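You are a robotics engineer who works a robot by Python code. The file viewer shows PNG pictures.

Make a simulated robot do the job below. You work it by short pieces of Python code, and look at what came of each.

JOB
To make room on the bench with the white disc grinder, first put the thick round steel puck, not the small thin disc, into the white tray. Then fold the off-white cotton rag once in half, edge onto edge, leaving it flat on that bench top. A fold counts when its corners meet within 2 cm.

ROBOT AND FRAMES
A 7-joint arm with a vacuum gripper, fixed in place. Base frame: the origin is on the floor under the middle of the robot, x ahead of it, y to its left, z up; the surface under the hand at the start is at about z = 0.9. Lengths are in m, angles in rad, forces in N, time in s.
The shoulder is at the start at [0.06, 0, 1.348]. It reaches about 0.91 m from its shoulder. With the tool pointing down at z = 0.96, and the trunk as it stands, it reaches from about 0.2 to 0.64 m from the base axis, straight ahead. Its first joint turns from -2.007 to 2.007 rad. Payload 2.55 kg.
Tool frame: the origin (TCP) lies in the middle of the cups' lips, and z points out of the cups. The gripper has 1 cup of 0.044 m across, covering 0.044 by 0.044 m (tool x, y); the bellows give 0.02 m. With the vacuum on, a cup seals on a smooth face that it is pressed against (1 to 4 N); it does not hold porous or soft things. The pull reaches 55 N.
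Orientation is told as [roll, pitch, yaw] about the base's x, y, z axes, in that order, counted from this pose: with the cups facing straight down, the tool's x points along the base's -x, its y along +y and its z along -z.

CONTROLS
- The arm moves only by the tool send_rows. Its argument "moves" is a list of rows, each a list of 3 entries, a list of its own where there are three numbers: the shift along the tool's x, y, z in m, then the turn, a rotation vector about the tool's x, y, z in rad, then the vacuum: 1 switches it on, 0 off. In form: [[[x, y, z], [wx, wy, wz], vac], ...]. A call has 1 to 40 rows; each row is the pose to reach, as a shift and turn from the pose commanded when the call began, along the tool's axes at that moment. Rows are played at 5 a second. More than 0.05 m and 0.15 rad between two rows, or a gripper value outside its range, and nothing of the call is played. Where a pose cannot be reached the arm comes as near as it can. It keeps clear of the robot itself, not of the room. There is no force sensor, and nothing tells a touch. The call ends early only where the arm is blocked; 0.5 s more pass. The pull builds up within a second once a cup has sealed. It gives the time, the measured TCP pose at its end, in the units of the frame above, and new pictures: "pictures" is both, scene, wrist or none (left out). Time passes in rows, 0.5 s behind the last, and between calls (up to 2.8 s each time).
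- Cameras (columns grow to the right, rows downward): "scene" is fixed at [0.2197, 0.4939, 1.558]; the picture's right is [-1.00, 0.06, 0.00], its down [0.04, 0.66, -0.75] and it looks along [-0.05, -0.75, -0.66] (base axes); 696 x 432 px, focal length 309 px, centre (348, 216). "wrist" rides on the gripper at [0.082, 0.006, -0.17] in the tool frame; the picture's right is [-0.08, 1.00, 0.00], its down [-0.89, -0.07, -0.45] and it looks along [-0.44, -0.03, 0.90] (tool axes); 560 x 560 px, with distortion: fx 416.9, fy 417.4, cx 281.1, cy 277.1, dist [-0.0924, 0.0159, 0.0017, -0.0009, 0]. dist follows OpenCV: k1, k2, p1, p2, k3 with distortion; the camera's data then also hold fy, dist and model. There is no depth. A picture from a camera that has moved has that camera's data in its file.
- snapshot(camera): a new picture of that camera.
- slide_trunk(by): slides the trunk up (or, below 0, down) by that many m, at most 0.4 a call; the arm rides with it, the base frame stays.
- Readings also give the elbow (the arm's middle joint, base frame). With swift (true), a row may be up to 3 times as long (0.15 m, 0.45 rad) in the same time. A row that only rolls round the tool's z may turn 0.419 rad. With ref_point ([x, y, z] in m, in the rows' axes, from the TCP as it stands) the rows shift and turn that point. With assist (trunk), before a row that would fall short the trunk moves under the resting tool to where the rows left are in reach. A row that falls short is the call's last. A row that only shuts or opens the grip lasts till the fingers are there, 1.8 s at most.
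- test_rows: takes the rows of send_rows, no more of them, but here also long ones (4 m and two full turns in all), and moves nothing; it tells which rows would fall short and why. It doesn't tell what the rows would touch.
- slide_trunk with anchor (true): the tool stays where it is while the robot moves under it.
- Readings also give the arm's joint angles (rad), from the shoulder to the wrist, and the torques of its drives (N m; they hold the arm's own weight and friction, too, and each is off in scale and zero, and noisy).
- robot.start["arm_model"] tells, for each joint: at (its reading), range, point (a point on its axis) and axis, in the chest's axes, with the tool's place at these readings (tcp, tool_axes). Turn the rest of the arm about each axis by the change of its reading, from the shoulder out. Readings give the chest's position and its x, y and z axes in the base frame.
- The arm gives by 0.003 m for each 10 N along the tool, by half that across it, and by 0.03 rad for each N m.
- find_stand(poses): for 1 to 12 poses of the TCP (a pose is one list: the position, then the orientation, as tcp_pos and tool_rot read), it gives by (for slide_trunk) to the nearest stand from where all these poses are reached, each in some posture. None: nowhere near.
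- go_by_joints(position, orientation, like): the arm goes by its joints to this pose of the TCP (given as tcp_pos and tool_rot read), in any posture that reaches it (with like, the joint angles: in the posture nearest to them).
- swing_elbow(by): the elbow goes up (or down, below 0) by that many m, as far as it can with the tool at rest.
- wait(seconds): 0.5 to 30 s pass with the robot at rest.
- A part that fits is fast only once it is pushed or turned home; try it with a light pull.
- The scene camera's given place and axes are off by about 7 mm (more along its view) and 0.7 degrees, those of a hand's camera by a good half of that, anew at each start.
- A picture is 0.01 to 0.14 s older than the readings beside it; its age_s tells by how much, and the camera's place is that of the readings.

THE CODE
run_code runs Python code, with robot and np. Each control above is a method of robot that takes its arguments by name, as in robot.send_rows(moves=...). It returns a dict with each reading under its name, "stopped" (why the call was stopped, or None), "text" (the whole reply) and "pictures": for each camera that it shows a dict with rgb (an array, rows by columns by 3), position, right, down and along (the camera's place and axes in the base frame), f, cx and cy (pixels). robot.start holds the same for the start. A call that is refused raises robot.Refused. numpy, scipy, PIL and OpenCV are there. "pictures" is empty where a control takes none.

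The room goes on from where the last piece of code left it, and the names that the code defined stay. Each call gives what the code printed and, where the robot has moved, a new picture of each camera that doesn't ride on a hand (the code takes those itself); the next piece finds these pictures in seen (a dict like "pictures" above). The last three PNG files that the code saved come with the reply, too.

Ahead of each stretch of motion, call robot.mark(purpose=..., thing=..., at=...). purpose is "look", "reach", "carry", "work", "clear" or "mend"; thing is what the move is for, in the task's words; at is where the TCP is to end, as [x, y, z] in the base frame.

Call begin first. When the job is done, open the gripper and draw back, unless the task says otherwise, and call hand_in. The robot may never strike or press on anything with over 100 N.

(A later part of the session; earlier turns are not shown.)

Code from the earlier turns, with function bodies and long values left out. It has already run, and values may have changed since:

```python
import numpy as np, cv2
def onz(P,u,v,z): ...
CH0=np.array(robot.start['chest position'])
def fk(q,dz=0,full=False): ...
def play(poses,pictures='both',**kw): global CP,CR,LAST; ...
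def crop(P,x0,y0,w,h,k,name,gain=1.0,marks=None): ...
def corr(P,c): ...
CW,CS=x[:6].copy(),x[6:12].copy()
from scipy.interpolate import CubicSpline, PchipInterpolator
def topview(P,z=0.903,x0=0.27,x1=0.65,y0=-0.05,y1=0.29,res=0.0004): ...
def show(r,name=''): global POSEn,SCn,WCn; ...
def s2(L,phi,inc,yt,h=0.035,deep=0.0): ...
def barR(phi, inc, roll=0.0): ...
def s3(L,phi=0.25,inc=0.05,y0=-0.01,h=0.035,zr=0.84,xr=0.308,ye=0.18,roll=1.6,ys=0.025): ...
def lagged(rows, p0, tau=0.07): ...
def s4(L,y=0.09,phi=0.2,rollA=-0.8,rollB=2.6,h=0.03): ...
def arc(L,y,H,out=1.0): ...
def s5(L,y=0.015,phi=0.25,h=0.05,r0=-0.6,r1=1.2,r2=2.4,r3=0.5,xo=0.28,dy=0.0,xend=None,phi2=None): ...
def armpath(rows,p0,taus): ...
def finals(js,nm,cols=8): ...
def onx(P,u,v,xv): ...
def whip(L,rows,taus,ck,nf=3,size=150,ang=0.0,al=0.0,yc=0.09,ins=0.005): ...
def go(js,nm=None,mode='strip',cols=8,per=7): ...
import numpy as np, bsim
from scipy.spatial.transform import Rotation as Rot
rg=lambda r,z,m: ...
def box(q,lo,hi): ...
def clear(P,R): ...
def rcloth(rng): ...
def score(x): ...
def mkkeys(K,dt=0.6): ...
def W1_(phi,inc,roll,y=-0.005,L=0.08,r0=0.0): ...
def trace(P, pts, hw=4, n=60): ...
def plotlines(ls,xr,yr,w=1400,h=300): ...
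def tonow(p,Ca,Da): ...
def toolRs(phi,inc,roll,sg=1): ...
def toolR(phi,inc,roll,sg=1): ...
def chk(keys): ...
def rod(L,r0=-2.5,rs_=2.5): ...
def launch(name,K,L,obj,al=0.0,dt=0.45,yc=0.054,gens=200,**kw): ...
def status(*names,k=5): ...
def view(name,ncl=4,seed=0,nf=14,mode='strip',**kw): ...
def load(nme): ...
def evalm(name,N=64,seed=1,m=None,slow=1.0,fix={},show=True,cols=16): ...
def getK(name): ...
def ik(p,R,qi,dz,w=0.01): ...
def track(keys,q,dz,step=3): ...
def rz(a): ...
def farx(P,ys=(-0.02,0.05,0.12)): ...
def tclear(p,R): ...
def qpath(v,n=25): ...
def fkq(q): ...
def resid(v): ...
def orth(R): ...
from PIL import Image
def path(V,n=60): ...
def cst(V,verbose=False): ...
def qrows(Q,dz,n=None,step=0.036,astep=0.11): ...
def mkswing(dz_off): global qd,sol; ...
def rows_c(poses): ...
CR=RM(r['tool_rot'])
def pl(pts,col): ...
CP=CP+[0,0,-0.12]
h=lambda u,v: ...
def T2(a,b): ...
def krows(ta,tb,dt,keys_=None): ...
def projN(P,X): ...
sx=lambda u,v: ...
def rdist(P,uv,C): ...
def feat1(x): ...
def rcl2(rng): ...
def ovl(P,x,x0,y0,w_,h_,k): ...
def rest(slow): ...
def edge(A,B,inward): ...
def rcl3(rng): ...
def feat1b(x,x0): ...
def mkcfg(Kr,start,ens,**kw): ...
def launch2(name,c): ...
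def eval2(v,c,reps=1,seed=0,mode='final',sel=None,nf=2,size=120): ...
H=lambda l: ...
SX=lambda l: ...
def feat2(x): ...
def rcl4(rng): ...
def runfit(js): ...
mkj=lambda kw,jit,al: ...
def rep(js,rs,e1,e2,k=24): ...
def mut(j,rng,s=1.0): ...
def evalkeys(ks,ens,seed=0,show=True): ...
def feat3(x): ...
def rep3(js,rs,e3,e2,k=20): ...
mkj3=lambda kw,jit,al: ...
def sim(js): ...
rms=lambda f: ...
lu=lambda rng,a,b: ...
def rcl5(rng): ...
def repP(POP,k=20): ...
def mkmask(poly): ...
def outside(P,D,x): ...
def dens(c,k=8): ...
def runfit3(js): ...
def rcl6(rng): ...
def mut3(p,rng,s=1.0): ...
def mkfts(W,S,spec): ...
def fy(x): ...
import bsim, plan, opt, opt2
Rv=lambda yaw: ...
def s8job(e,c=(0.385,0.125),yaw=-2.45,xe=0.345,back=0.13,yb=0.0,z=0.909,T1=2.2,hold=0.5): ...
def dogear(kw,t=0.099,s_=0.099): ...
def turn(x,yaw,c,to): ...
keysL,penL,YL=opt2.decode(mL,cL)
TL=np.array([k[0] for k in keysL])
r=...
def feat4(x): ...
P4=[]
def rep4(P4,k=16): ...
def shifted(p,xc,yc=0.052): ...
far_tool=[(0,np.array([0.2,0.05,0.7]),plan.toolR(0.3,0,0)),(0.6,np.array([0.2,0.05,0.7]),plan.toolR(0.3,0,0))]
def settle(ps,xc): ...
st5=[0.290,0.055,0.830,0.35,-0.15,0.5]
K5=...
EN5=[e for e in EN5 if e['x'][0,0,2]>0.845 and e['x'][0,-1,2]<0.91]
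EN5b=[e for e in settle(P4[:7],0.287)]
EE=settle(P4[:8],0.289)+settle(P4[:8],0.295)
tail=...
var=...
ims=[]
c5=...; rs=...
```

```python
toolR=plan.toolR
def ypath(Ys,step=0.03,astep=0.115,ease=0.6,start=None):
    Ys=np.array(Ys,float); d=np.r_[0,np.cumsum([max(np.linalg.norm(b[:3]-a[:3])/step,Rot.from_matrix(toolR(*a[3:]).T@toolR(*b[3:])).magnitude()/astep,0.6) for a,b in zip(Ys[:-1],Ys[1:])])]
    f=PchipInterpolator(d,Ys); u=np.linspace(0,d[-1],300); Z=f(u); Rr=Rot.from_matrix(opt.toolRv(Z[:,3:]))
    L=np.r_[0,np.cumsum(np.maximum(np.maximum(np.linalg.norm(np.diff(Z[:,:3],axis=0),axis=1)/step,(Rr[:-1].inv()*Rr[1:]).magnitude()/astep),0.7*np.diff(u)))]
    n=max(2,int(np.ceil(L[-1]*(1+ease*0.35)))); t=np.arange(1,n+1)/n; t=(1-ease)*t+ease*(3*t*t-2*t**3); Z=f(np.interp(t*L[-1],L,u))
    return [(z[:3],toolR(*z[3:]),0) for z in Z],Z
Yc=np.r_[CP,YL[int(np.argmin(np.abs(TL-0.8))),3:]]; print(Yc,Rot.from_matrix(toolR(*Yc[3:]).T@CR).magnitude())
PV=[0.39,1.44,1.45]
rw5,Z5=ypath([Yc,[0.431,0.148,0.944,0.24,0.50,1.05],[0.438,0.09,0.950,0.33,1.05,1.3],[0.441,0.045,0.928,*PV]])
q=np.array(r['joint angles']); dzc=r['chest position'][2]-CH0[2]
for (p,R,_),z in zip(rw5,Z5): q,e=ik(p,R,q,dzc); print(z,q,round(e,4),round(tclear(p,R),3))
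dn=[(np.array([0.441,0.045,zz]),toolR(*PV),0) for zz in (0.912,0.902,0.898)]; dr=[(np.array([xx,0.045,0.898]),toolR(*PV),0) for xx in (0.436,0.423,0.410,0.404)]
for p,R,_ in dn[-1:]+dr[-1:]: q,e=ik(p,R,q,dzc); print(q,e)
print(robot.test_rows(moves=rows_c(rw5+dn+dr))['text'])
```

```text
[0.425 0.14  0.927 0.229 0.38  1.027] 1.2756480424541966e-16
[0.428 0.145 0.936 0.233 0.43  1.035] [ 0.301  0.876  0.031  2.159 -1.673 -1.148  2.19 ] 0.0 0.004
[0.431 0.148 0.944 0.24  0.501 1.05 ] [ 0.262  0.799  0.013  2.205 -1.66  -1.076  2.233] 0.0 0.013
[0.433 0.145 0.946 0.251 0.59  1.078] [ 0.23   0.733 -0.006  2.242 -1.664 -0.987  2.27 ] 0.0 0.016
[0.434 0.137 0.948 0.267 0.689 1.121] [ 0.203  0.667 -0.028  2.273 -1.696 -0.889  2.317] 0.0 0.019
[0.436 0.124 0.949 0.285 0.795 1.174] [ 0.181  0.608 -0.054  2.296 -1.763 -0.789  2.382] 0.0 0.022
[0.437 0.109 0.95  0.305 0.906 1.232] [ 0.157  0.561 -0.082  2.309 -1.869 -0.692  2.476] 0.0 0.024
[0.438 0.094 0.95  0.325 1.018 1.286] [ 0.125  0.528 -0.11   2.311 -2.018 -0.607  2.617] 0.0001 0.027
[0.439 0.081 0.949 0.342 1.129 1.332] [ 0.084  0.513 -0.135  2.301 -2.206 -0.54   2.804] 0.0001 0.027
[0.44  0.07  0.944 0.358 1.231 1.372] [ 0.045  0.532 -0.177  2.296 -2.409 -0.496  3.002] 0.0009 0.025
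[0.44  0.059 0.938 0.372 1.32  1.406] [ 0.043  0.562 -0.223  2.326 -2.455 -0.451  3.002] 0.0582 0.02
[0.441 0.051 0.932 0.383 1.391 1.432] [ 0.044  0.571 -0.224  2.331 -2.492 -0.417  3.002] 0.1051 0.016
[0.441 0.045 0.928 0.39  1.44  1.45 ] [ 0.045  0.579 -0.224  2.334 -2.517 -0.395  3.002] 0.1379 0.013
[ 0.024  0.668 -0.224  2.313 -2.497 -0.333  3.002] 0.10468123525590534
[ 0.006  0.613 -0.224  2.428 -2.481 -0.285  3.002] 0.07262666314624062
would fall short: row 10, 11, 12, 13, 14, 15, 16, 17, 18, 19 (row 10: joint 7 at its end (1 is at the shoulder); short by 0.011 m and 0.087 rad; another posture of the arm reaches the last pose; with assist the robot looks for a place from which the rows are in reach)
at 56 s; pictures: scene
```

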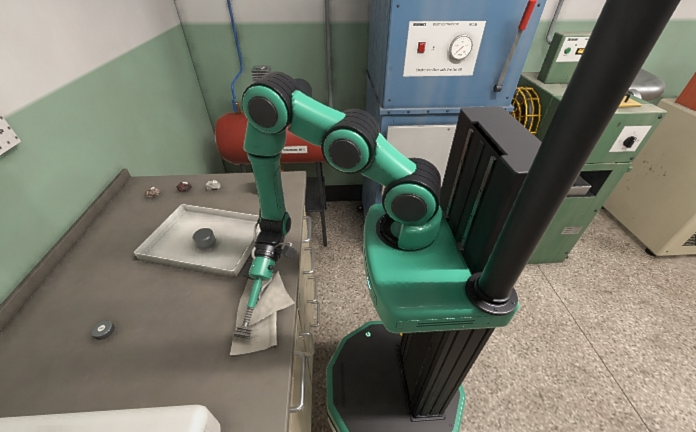

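```python
PV=[0.35,1.39,2.05]
rw5,Z5=ypath([Yc,[0.431,0.148,0.944,0.24,0.50,1.08],[0.438,0.09,0.950,0.31,1.03,1.65],[0.441,0.047,0.926,*PV]],astep=0.125)
q=np.array(r['joint angles'])
for (p,R,_),z in zip(rw5,Z5): q,e=ik(p,R,q,dzc); print(z,q,round(e,4),round(tclear(p,R),3))
ZP=0.8995
dn=[(np.array([0.441,0.047,zz]),toolR(*PV),0) for zz in (0.913,0.904,ZP)]; dr=[(np.array([xx,0.047,ZP]),toolR(*PV),0) for xx in (0.437,0.428,0.417,0.408,0.404)]
for p,R,_ in dn[-1:]+dr[-1:]: q,e=ik(p,R,q,dzc); print(q,e)
print(robot.test_rows(moves=rows_c(rw5+dn+dr))['text'])
```

```text
[0.428 0.144 0.935 0.233 0.429 1.045] [ 0.302  0.877  0.032  2.158 -1.673 -1.148  2.178] 0.0 0.004
[0.431 0.148 0.944 0.24  0.496 1.078] [ 0.264  0.803  0.015  2.202 -1.66  -1.082  2.202] 0.0 0.013
[0.433 0.146 0.946 0.248 0.574 1.131] [ 0.234  0.743  0.001  2.234 -1.662 -1.004  2.205] 0.0 0.015
[0.434 0.141 0.947 0.258 0.655 1.205] [ 0.21   0.687 -0.016  2.26  -1.685 -0.922  2.203] 0.0 0.018
[0.435 0.132 0.948 0.27  0.739 1.295] [ 0.192  0.637 -0.034  2.278 -1.73  -0.843  2.199] 0.0 0.02
[0.436 0.12  0.949 0.282 0.822 1.396] [ 0.178  0.594 -0.053  2.29  -1.799 -0.769  2.199] 0.0 0.022
[0.437 0.107 0.95  0.294 0.906 1.502] [ 0.163  0.56  -0.073  2.295 -1.888 -0.7    2.211] 0.0 0.024
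[0.438 0.095 0.95  0.305 0.992 1.607] [ 0.142  0.533 -0.093  2.296 -2.002 -0.637  2.249] 0.0 0.026
[0.438 0.084 0.949 0.316 1.079 1.704] [ 0.111  0.517 -0.112  2.29  -2.139 -0.58   2.32 ] 0.0001 0.027
[0.439 0.075 0.946 0.325 1.162 1.796] [ 0.081  0.515 -0.126  2.278 -2.284 -0.535  2.4  ] 0.0001 0.025
[0.44  0.066 0.94  0.334 1.238 1.879] [ 0.053  0.525 -0.135  2.262 -2.43  -0.502  2.483] 0.0001 0.021
[0.44  0.058 0.935 0.341 1.302 1.951] [ 0.029  0.539 -0.141  2.246 -2.565 -0.482  2.562] 0.0001 0.017
[0.441 0.051 0.93  0.346 1.354 2.009] [ 0.01   0.554 -0.145  2.23  -2.679 -0.473  2.629] 0.0001 0.013
[0.441 0.047 0.926 0.35  1.39  2.05 ] [-0.003  0.566 -0.146  2.218 -2.76  -0.47   2.677] 0.0 0.01
[-0.003  0.626 -0.119  2.201 -2.7   -0.406  2.611] 4.2127760066663035e-05
[-0.004  0.547 -0.085  2.322 -2.61  -0.339  2.515] 8.786601803921e-05
every row is in reach
at 56 s; pictures: scene
```

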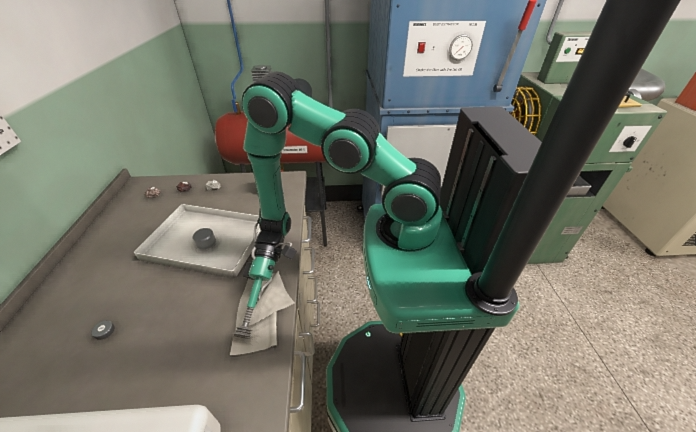

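```python
robot.mark(purpose='reach',thing='off-white cotton rag',at=[0.441,0.047,0.926])
r=play(rw5); show(r); print('err',np.array(r['tcp_pos'])-CP); W5,S5=WCn,SCn
def tv2(P,name='c.png',z=0.904,x0=0.27,x1=0.52,y0=-0.08,y1=0.21,circ=None,gain=1.1):
    tv=np.clip(topview(P,z=z,x0=x0,x1=x1,y0=y0,y1=y1,res=0.00025)*gain,0,255).astype(np.uint8)
    for x in np.arange(np.ceil(x0/0.02)*0.02,x1,0.02):
        for y in np.arange(np.ceil(y0/0.02)*0.02,y1,0.02): cv2.circle(tv,(int((y-y0)/0.00025),int((x-x0)/0.00025)),2,(255,0,0),-1)
        cv2.putText(tv,f'{x:.2f}',(2,int((x-x0)/0.00025)),0,0.5,(255,255,0),1)
    for y in np.arange(np.ceil(y0/0.02)*0.02,y1,0.02): cv2.putText(tv,f'{y:.2f}',(int((y-y0)/0.00025)-18,14),0,0.5,(255,255,0),1)
    if circ is not None: cv2.circle(tv,(int((circ[1]-y0)/0.00025),int((circ[0]-x0)/0.00025)),88,(0,255,255),1)
    Image.fromarray(tv).save(name)
tv2(W5,circ=(0.441,0.047))
```

```text
stopped None [] t 59.7 tcp [0.4436, 0.0493, 0.9247] cmd [0.441 0.047 0.926] rot [0.163, -0.084, 0.128] cmd [ 0.161 -0.083  0.123]
 q [-0.002, 0.553, -0.127, 2.206, -2.756, -0.475, 2.669] tau [0.03, -12.26, -6.85, -3.69, 0.24, -0.13, -0.16] chest [0.0008, 0.002, 1.1926]
err [ 0.003  0.002 -0.001]
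at 60 s; pictures: scene, a.png, b.png, c.png
```

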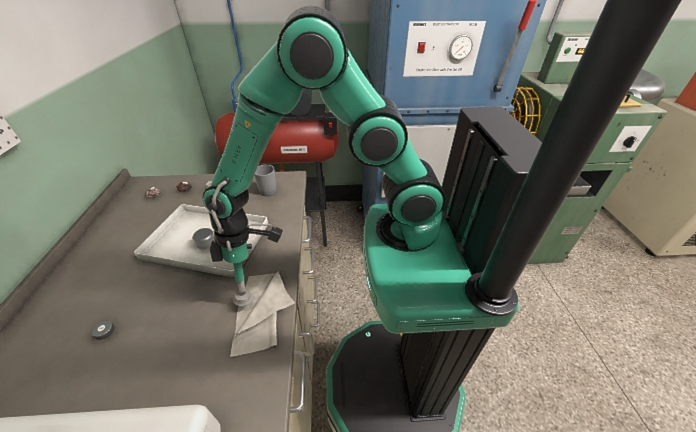

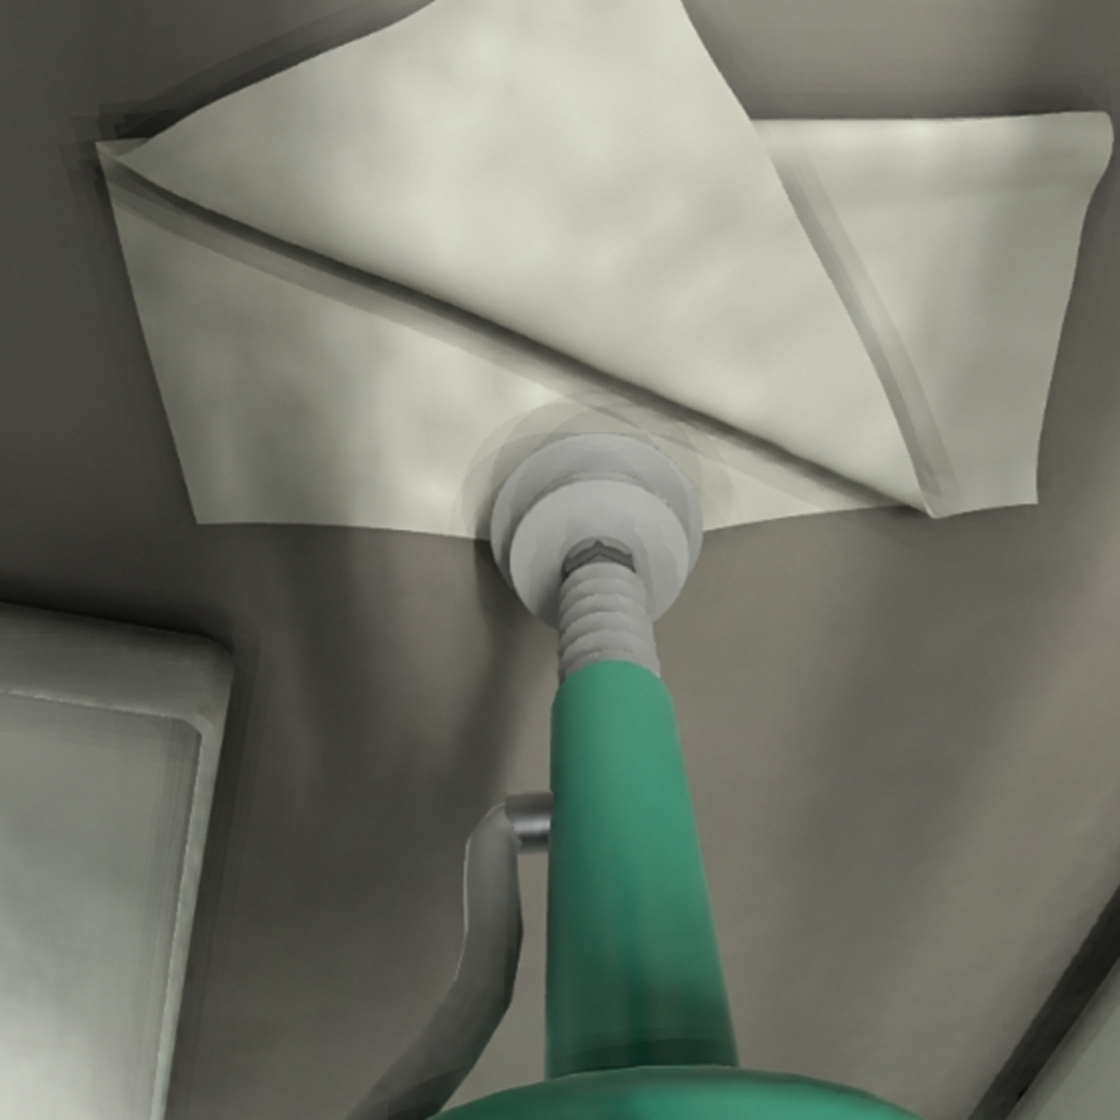

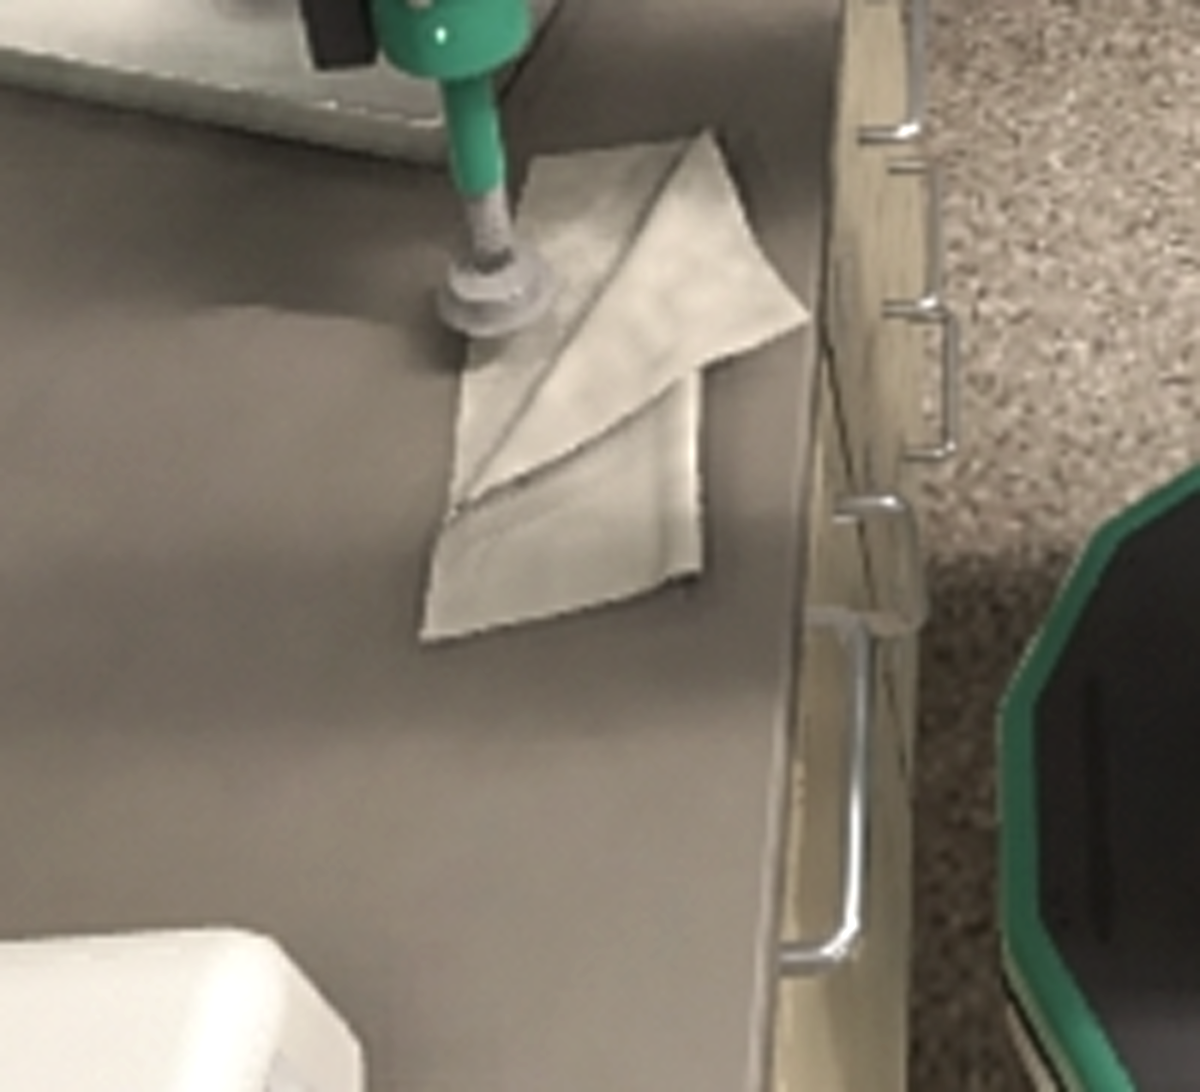

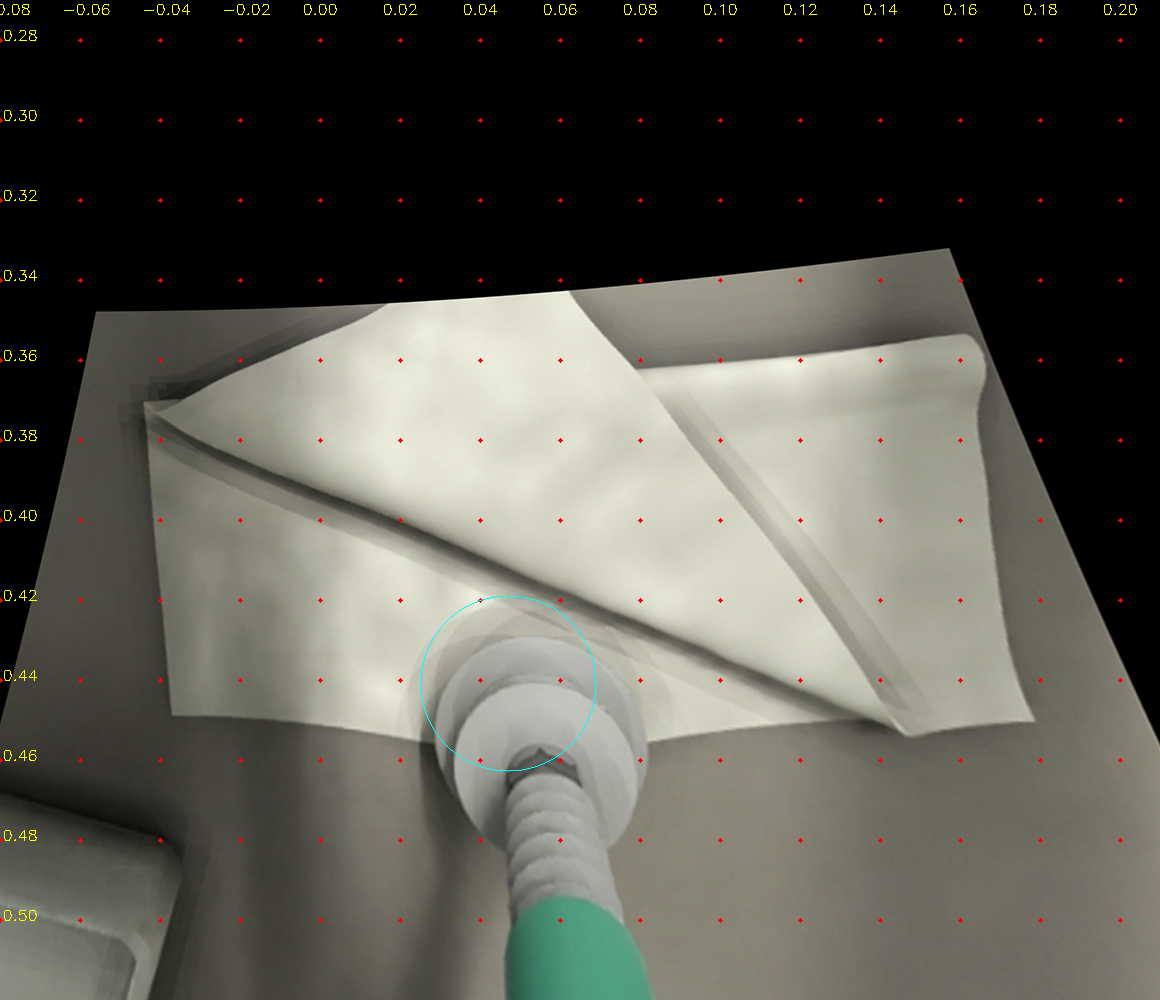

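```python
Rp=toolR(*PV); ZP=0.900
dn=[(np.array([0.4405,yy,zz]),Rp,0) for yy,zz in ((0.043,0.914),(0.041,0.905),(0.041,ZP))]; dr=[(np.array([xx,0.041,ZP]),Rp,0) for xx in (0.437,0.429,0.419,0.410,0.405,0.403)]
robot.mark(purpose='work',thing='off-white cotton rag',at=[0.403,0.041,ZP])
r=play(dn+dr); show(r); print('err',np.array(r['tcp_pos'])-CP); W6,S6=WCn,SCn; tv2(W6)
```

```text
stopped None [] t 62.1 tcp [0.4041, 0.0419, 0.9003] cmd [0.403 0.041 0.9  ] rot [0.163, -0.084, 0.128] cmd [ 0.161 -0.083  0.123]
 q [0.019, 0.525, -0.056, 2.311, -2.606, -0.346, 2.485] tau [0.06, -10.69, -6.1, -3.08, 0.08, -0.15, -0.07] chest [0.0006, 0.002, 1.1926]
err [0.001 0.001 0.   ]
at 62 s; pictures: scene, a.png, b.png, c.png
```

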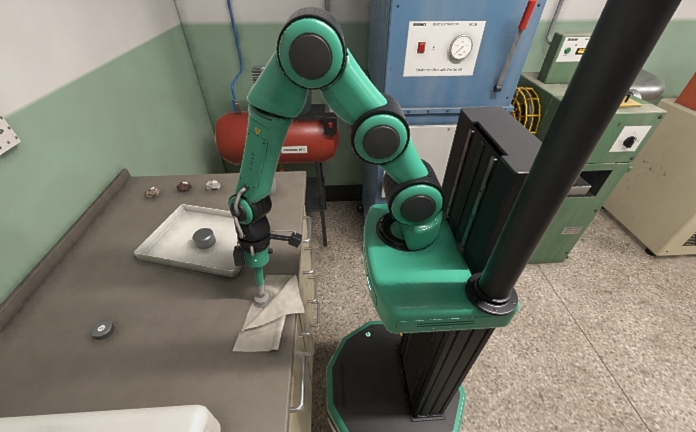

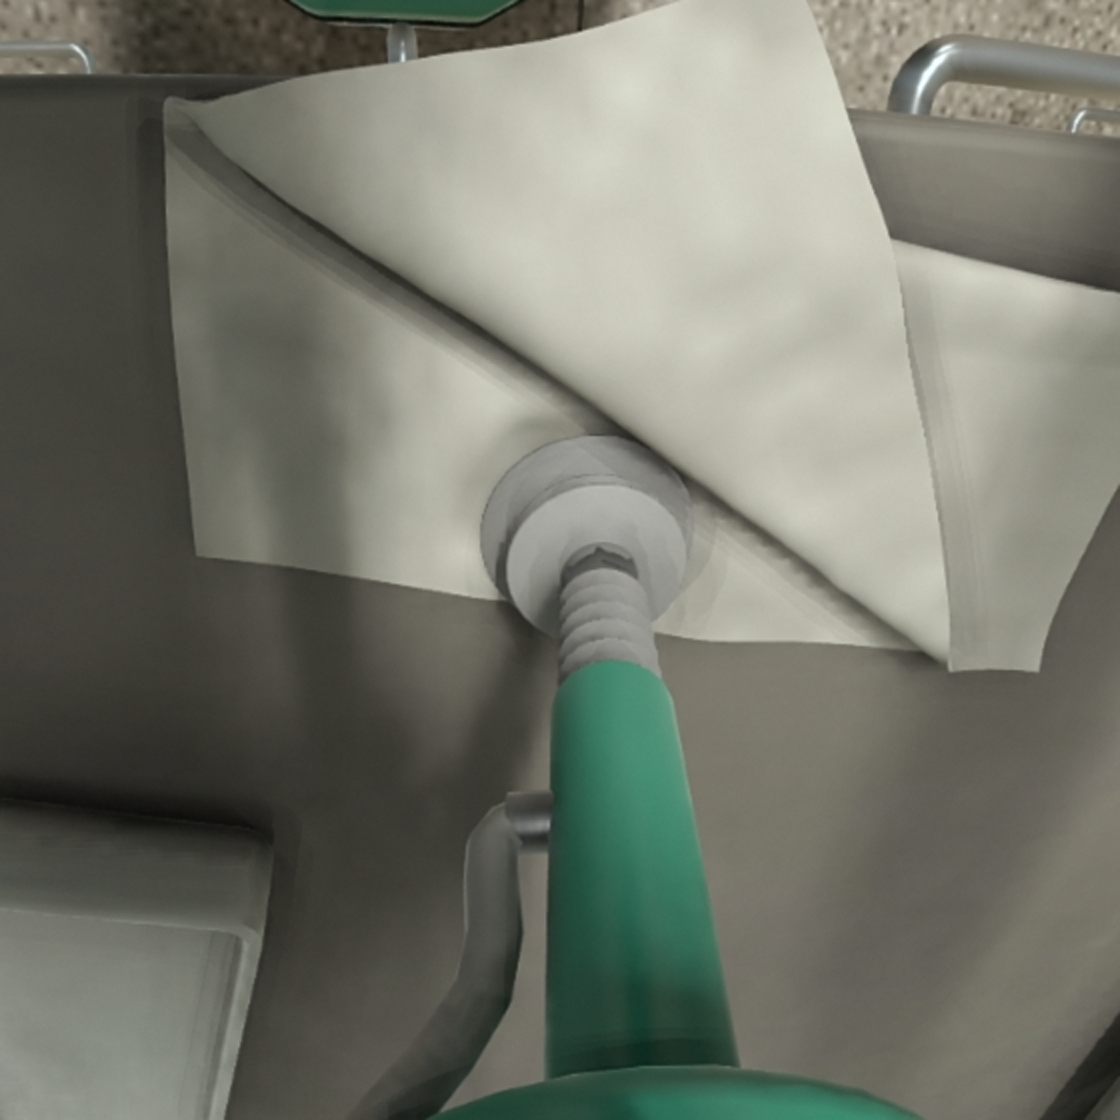

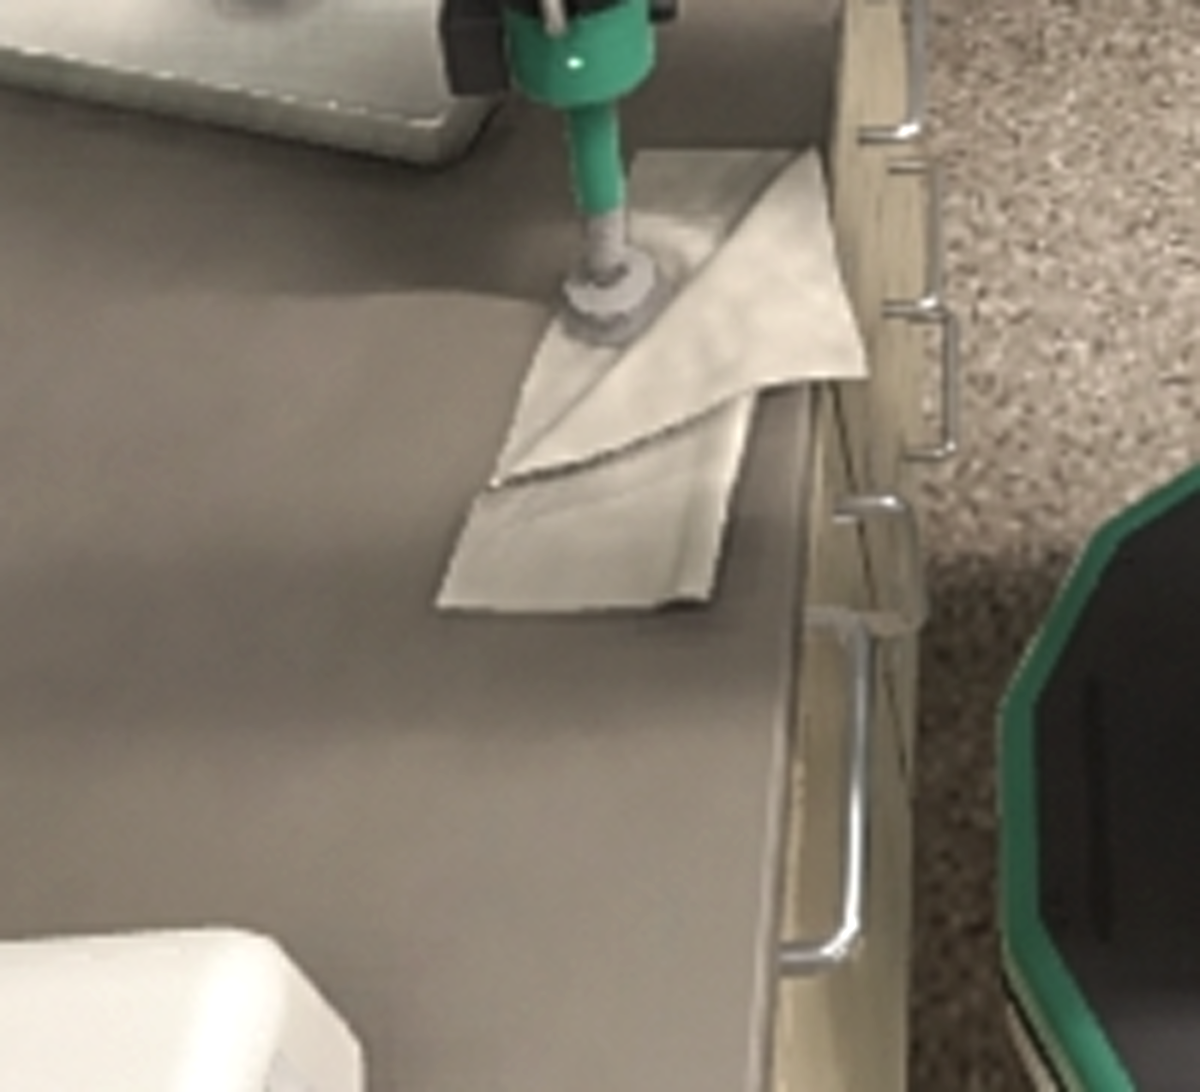

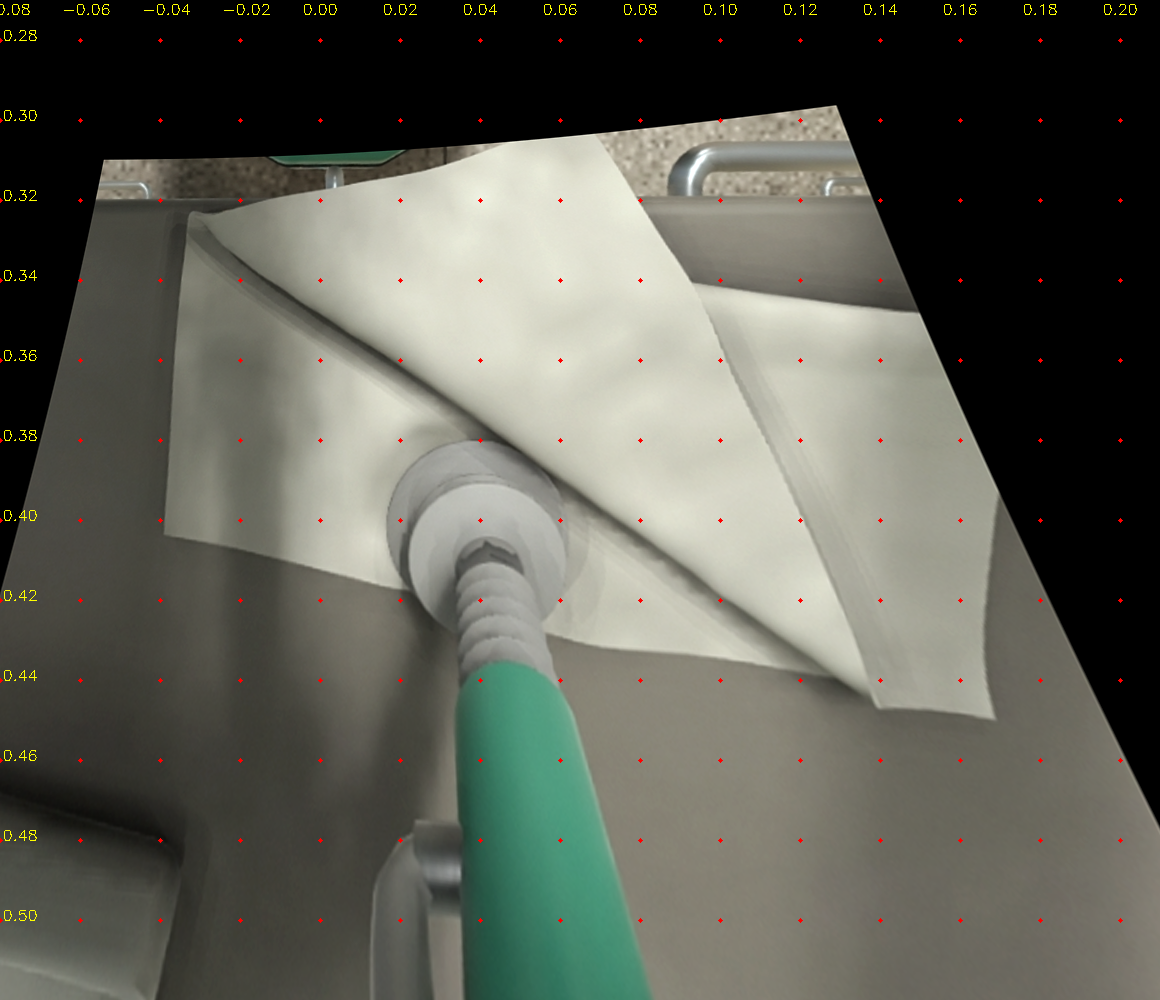

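```python
print(onz(S6,*sx(866,377),0.897))
p_=CP.copy(); rows_=[(p_+[0,0,-0.003],Rp,0),(p_+[0,0,-0.005],Rp,0)]
for a_ in (0.1,0.35,0.65,0.9,1.0): rows_.append((p_+[-0.008*a_,0,-0.005],Rot.from_rotvec([0,0,0.19*a_]).as_matrix()@Rp,0))
print(robot.test_rows(moves=rows_c(rows_))['text'])
robot.mark(purpose='mend',thing='off-white cotton rag',at=[float(x) for x in rows_[-1][0]])
r=play(rows_); show(r); print('err',np.array(r['tcp_pos'])-CP); W7,S7=WCn,SCn; tv2(W7)
```

```text
[0.299 0.077 0.897]
every row is in reach
stopped None [] t 63.8 tcp [0.3963, 0.0413, 0.8948] cmd [0.395 0.041 0.895] rot [0.163, -0.084, 0.311] cmd [ 0.161 -0.083  0.313]
 q [0.026, 0.534, -0.04, 2.299, -2.62, -0.37, 2.307] tau [-0.03, -10.88, -5.76, -2.09, 0.21, -0.25, -0.16] chest [0.0006, 0.002, 1.1926]
err [ 0.001  0.    -0.   ]
at 64 s; pictures: scene, a.png, b.png, c.png
```

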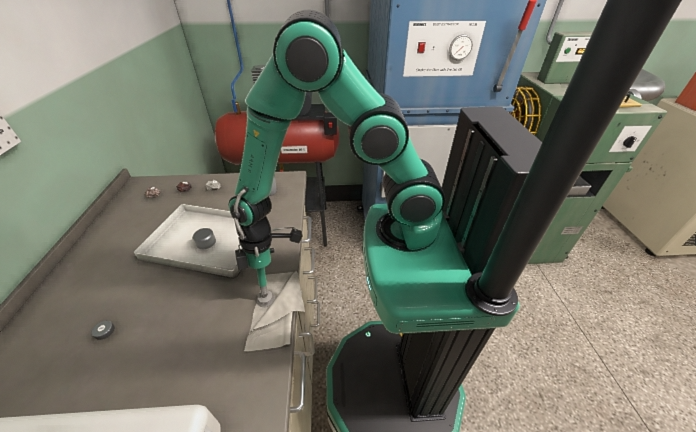

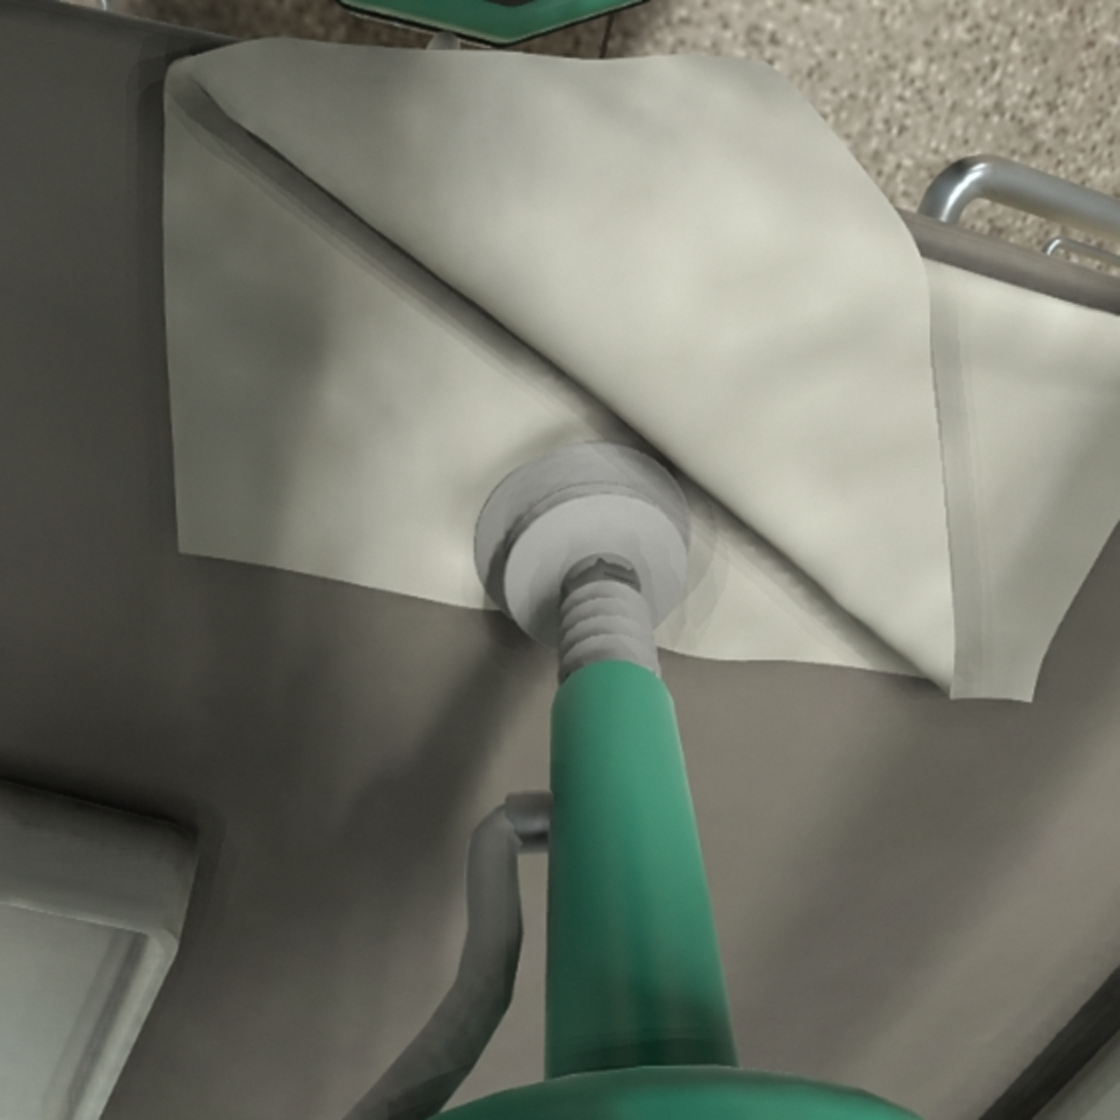

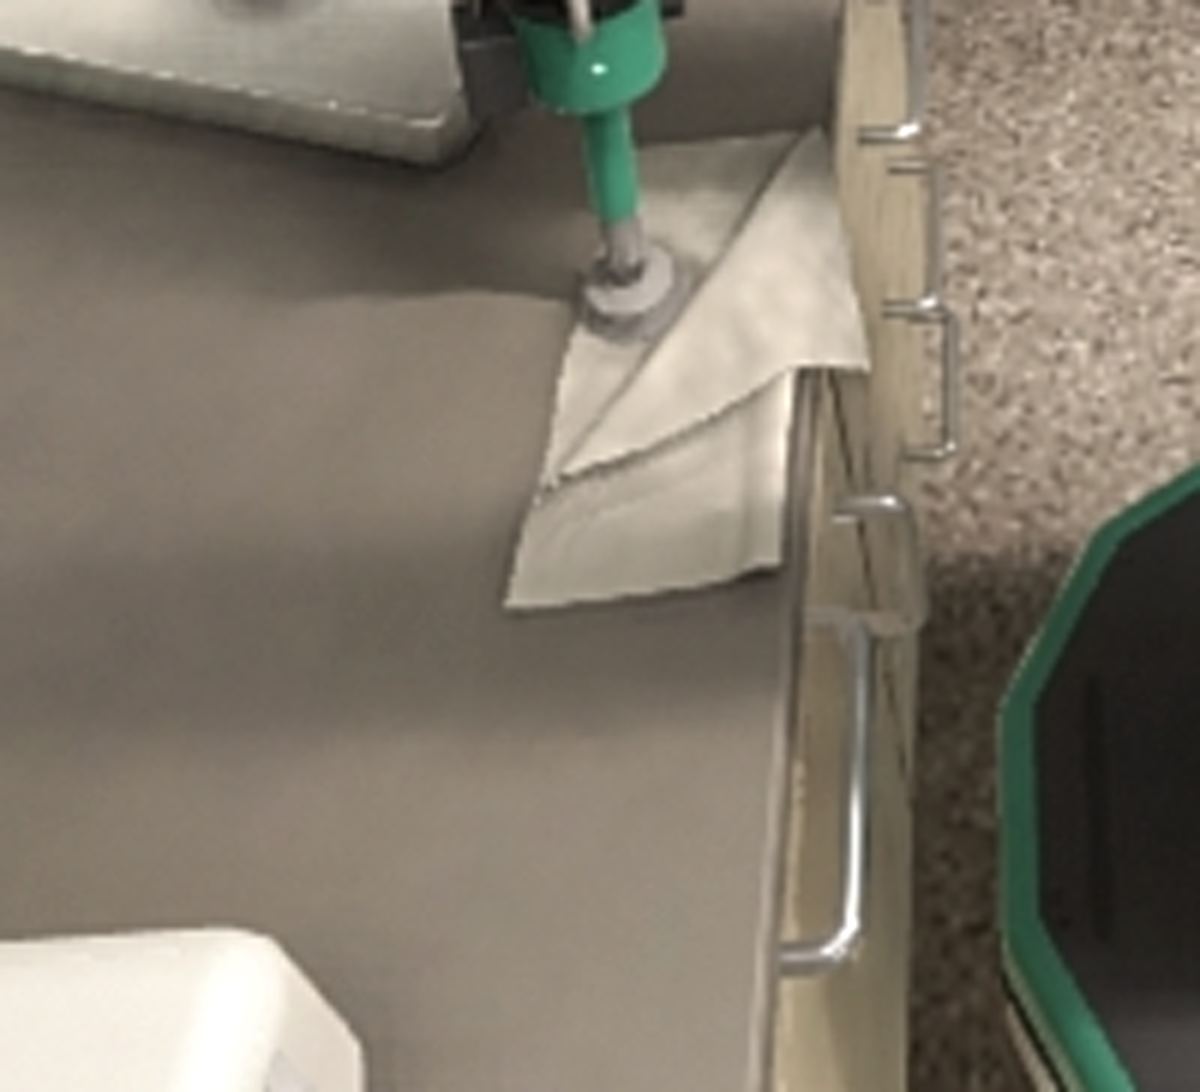

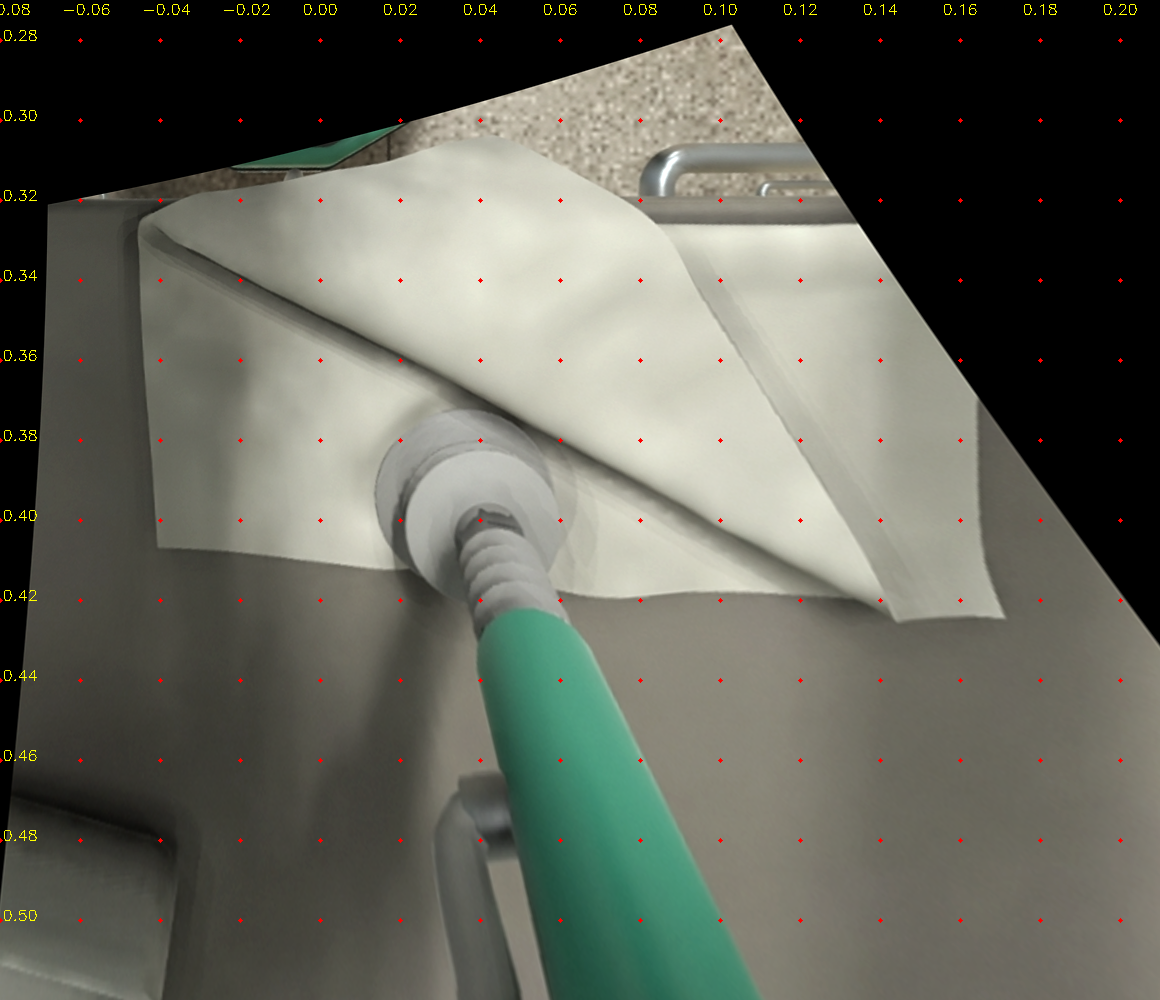

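```python
print([onz(S7,*sx(868,372),z) for z in (0.865,0.875,0.885)])
Yc=np.r_[CP,0.16,1.39,2.05]; print(Rot.from_matrix(toolR(*Yc[3:]).T@CR).magnitude())
up=[(CP+[0.0005,0,0.005],CR,0),(CP+[0.003,-0.001,0.016],CR,0)]
Yu=np.r_[up[-1][0],Yc[3:]]
rw6,Z6=ypath([Yu,[0.398,0.040,0.945,0.18,1.22,1.9],[0.365,0.05,0.962,0.25,0.62,1.35],[0.30,0.057,0.955,0.3,0.15,0.9],[0.262,0.057,0.90,0.33,-0.08,0.6],[0.266,0.057,0.845,0.35,-0.15,0.35],[0.285,0.057,0.828,0.35,-0.15,0.25]],astep=0.125,ease=0.4)
q=np.array(r['joint angles'])
for (p,R,_),z in zip(rw6,Z6): q,e=ik(p,R,q,dzc); print(z,q,round(e,4),round(plan.clear(p[None],R[None])[0],3))
print(robot.test_rows(moves=rows_c(up+rw6))['text'])
```

```text
[array([0.302, 0.054, 0.865]), array([0.301, 0.061, 0.875]), array([0.3  , 0.067, 0.885])]
2.6930150290767377e-17
[0.398 0.04  0.924 0.166 1.34  2.006] [ 0.065  0.473 -0.068  2.312 -2.6   -0.458  2.316] 0.0 0.016
[0.398 0.04  0.937 0.173 1.282 1.955] [ 0.111  0.445 -0.074  2.322 -2.523 -0.513  2.267] 0.0 0.028
[0.398 0.04  0.945 0.18  1.218 1.898] [ 0.162  0.434 -0.073  2.326 -2.437 -0.563  2.211] 0.0 0.036
[0.397 0.04  0.949 0.189 1.148 1.835] [ 0.216  0.437 -0.064  2.327 -2.344 -0.611  2.148] 0.0 0.038
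[0.395 0.041 0.952 0.197 1.073 1.767] [ 0.272  0.444 -0.053  2.33  -2.258 -0.665  2.096] 0.0 0.04
[0.392 0.042 0.956 0.207 0.993 1.695] [ 0.33   0.456 -0.04   2.334 -2.183 -0.724  2.054] 0.0 0.042
[0.387 0.044 0.958 0.217 0.91  1.619] [ 0.389  0.475 -0.024  2.339 -2.12  -0.789  2.021] 0.0 0.043
[0.381 0.046 0.96  0.227 0.823 1.539] [ 0.449  0.503 -0.006  2.341 -2.07  -0.856  1.998] 0.0 0.043
[0.374 0.048 0.961 0.237 0.734 1.457] [ 0.508  0.54   0.015  2.34  -2.033 -0.926  1.984] 0.0 0.043
[0.367 0.05  0.962 0.247 0.643 1.372] [ 0.568  0.589  0.036  2.332 -2.011 -0.996  1.979] 0.0 0.043
[0.358 0.051 0.962 0.258 0.551 1.286] [ 0.626  0.647  0.059  2.319 -2.003 -1.066  1.98 ] 0.0 0.041
[0.347 0.053 0.961 0.267 0.456 1.2  ] [ 0.688  0.712  0.085  2.304 -2.009 -1.131  1.982] 0.0 0.039
[0.333 0.055 0.96  0.277 0.362 1.114] [ 0.751  0.786  0.111  2.285 -2.031 -1.191  1.989] 0.0 0.037
[0.319 0.056 0.958 0.287 0.27  1.027] [ 0.814  0.866  0.135  2.258 -2.066 -1.243  2.008] 0.0 0.036
[0.305 0.057 0.956 0.296 0.184 0.937] [ 0.873  0.949  0.156  2.223 -2.11  -1.289  2.042] 0.0 0.034
[0.292 0.057 0.951 0.306 0.102 0.847] [ 0.929  1.041  0.174  2.176 -2.159 -1.327  2.087] 0.0 0.034
[0.277 0.057 0.935 0.315 0.023 0.759] [ 0.99   1.165  0.191  2.098 -2.216 -1.354  2.134] 0.0 0.031
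[ 0.265  0.057  0.915  0.324 -0.044  0.668] [ 1.037  1.297  0.199  2.001 -2.265 -1.383  2.202] 0.0 0.032
[ 0.262  0.057  0.894  0.333 -0.091  0.573] [ 1.053  1.41   0.194  1.907 -2.282 -1.418  2.291] 0.0 0.033
[ 0.263  0.057  0.873  0.342 -0.126  0.479] [ 1.054  1.515  0.183  1.812 -2.283 -1.455  2.385] 0.0 0.033
[ 0.265  0.057  0.853  0.349 -0.147  0.39 ] [ 1.049  1.603  0.169  1.727 -2.279 -1.486  2.48 ] 0.0 0.034
[ 0.271  0.057  0.838  0.35  -0.15   0.309] [ 1.026  1.659  0.153  1.666 -2.258 -1.507  2.571] 0.0 0.036
[ 0.285  0.057  0.828  0.35  -0.15   0.25 ] [ 0.975  1.693  0.135  1.62  -2.211 -1.539  2.644] 0.0 0.029
would fall short: row 19, 20, 21, 22, 23 (row 19: the arm would meet the robot's body; short by 0.024 m and 0.122 rad; another posture of the arm reaches the last pose; with assist the robot looks for a place from which the rows are in reach)
at 64 s; pictures: scene
```

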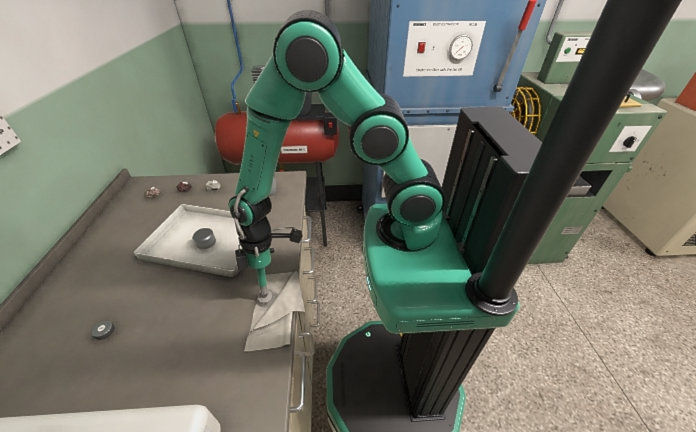

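```python
import inspect,time
rw=robot.snapshot(camera='wrist'); rs=robot.snapshot(camera='scene')
print(rw.keys())
Pw=rw['pictures']['wrist']; Ps=rs['pictures']['scene']
Image.fromarray(Ps['rgb']).resize((1392,864),Image.LANCZOS).save('c.png')
SCn=corr(Ps,CS); crop(SCn,160,250,200,182,6,'b.png',1.1)
Image.fromarray(Pw['rgb']).resize((1120,1120),Image.LANCZOS).save('a.png')
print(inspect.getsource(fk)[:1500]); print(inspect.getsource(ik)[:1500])
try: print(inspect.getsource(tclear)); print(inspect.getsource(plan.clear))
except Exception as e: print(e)
```

```text
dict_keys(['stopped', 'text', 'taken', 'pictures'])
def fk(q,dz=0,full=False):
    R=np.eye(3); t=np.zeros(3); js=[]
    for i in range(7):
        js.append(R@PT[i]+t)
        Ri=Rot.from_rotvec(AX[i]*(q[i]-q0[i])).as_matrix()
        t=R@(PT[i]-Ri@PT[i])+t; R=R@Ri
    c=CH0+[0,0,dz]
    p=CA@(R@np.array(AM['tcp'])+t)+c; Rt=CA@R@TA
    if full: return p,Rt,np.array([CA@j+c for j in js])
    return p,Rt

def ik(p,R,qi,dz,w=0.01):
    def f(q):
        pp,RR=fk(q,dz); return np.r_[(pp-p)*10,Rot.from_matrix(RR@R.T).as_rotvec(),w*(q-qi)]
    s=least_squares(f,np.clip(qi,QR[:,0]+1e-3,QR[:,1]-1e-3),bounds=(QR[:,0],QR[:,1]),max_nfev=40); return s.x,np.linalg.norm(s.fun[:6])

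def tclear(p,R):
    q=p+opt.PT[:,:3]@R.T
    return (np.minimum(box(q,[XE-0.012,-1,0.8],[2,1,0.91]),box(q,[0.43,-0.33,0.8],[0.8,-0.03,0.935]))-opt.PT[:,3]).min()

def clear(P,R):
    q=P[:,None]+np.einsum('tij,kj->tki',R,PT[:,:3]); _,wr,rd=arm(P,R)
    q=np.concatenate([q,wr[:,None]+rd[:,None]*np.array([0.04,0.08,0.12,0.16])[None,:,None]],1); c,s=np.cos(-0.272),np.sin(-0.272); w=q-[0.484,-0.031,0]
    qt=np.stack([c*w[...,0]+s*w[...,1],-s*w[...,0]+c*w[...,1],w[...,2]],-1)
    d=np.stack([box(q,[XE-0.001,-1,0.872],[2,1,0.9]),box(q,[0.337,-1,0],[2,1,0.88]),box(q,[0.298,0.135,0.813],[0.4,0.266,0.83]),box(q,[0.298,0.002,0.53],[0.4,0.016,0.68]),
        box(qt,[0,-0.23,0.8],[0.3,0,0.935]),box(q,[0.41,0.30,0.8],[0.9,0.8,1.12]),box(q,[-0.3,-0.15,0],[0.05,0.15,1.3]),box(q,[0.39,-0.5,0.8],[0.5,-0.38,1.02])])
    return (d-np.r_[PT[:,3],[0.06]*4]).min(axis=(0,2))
at 64 s; pictures: c.png, b.png, a.png
```

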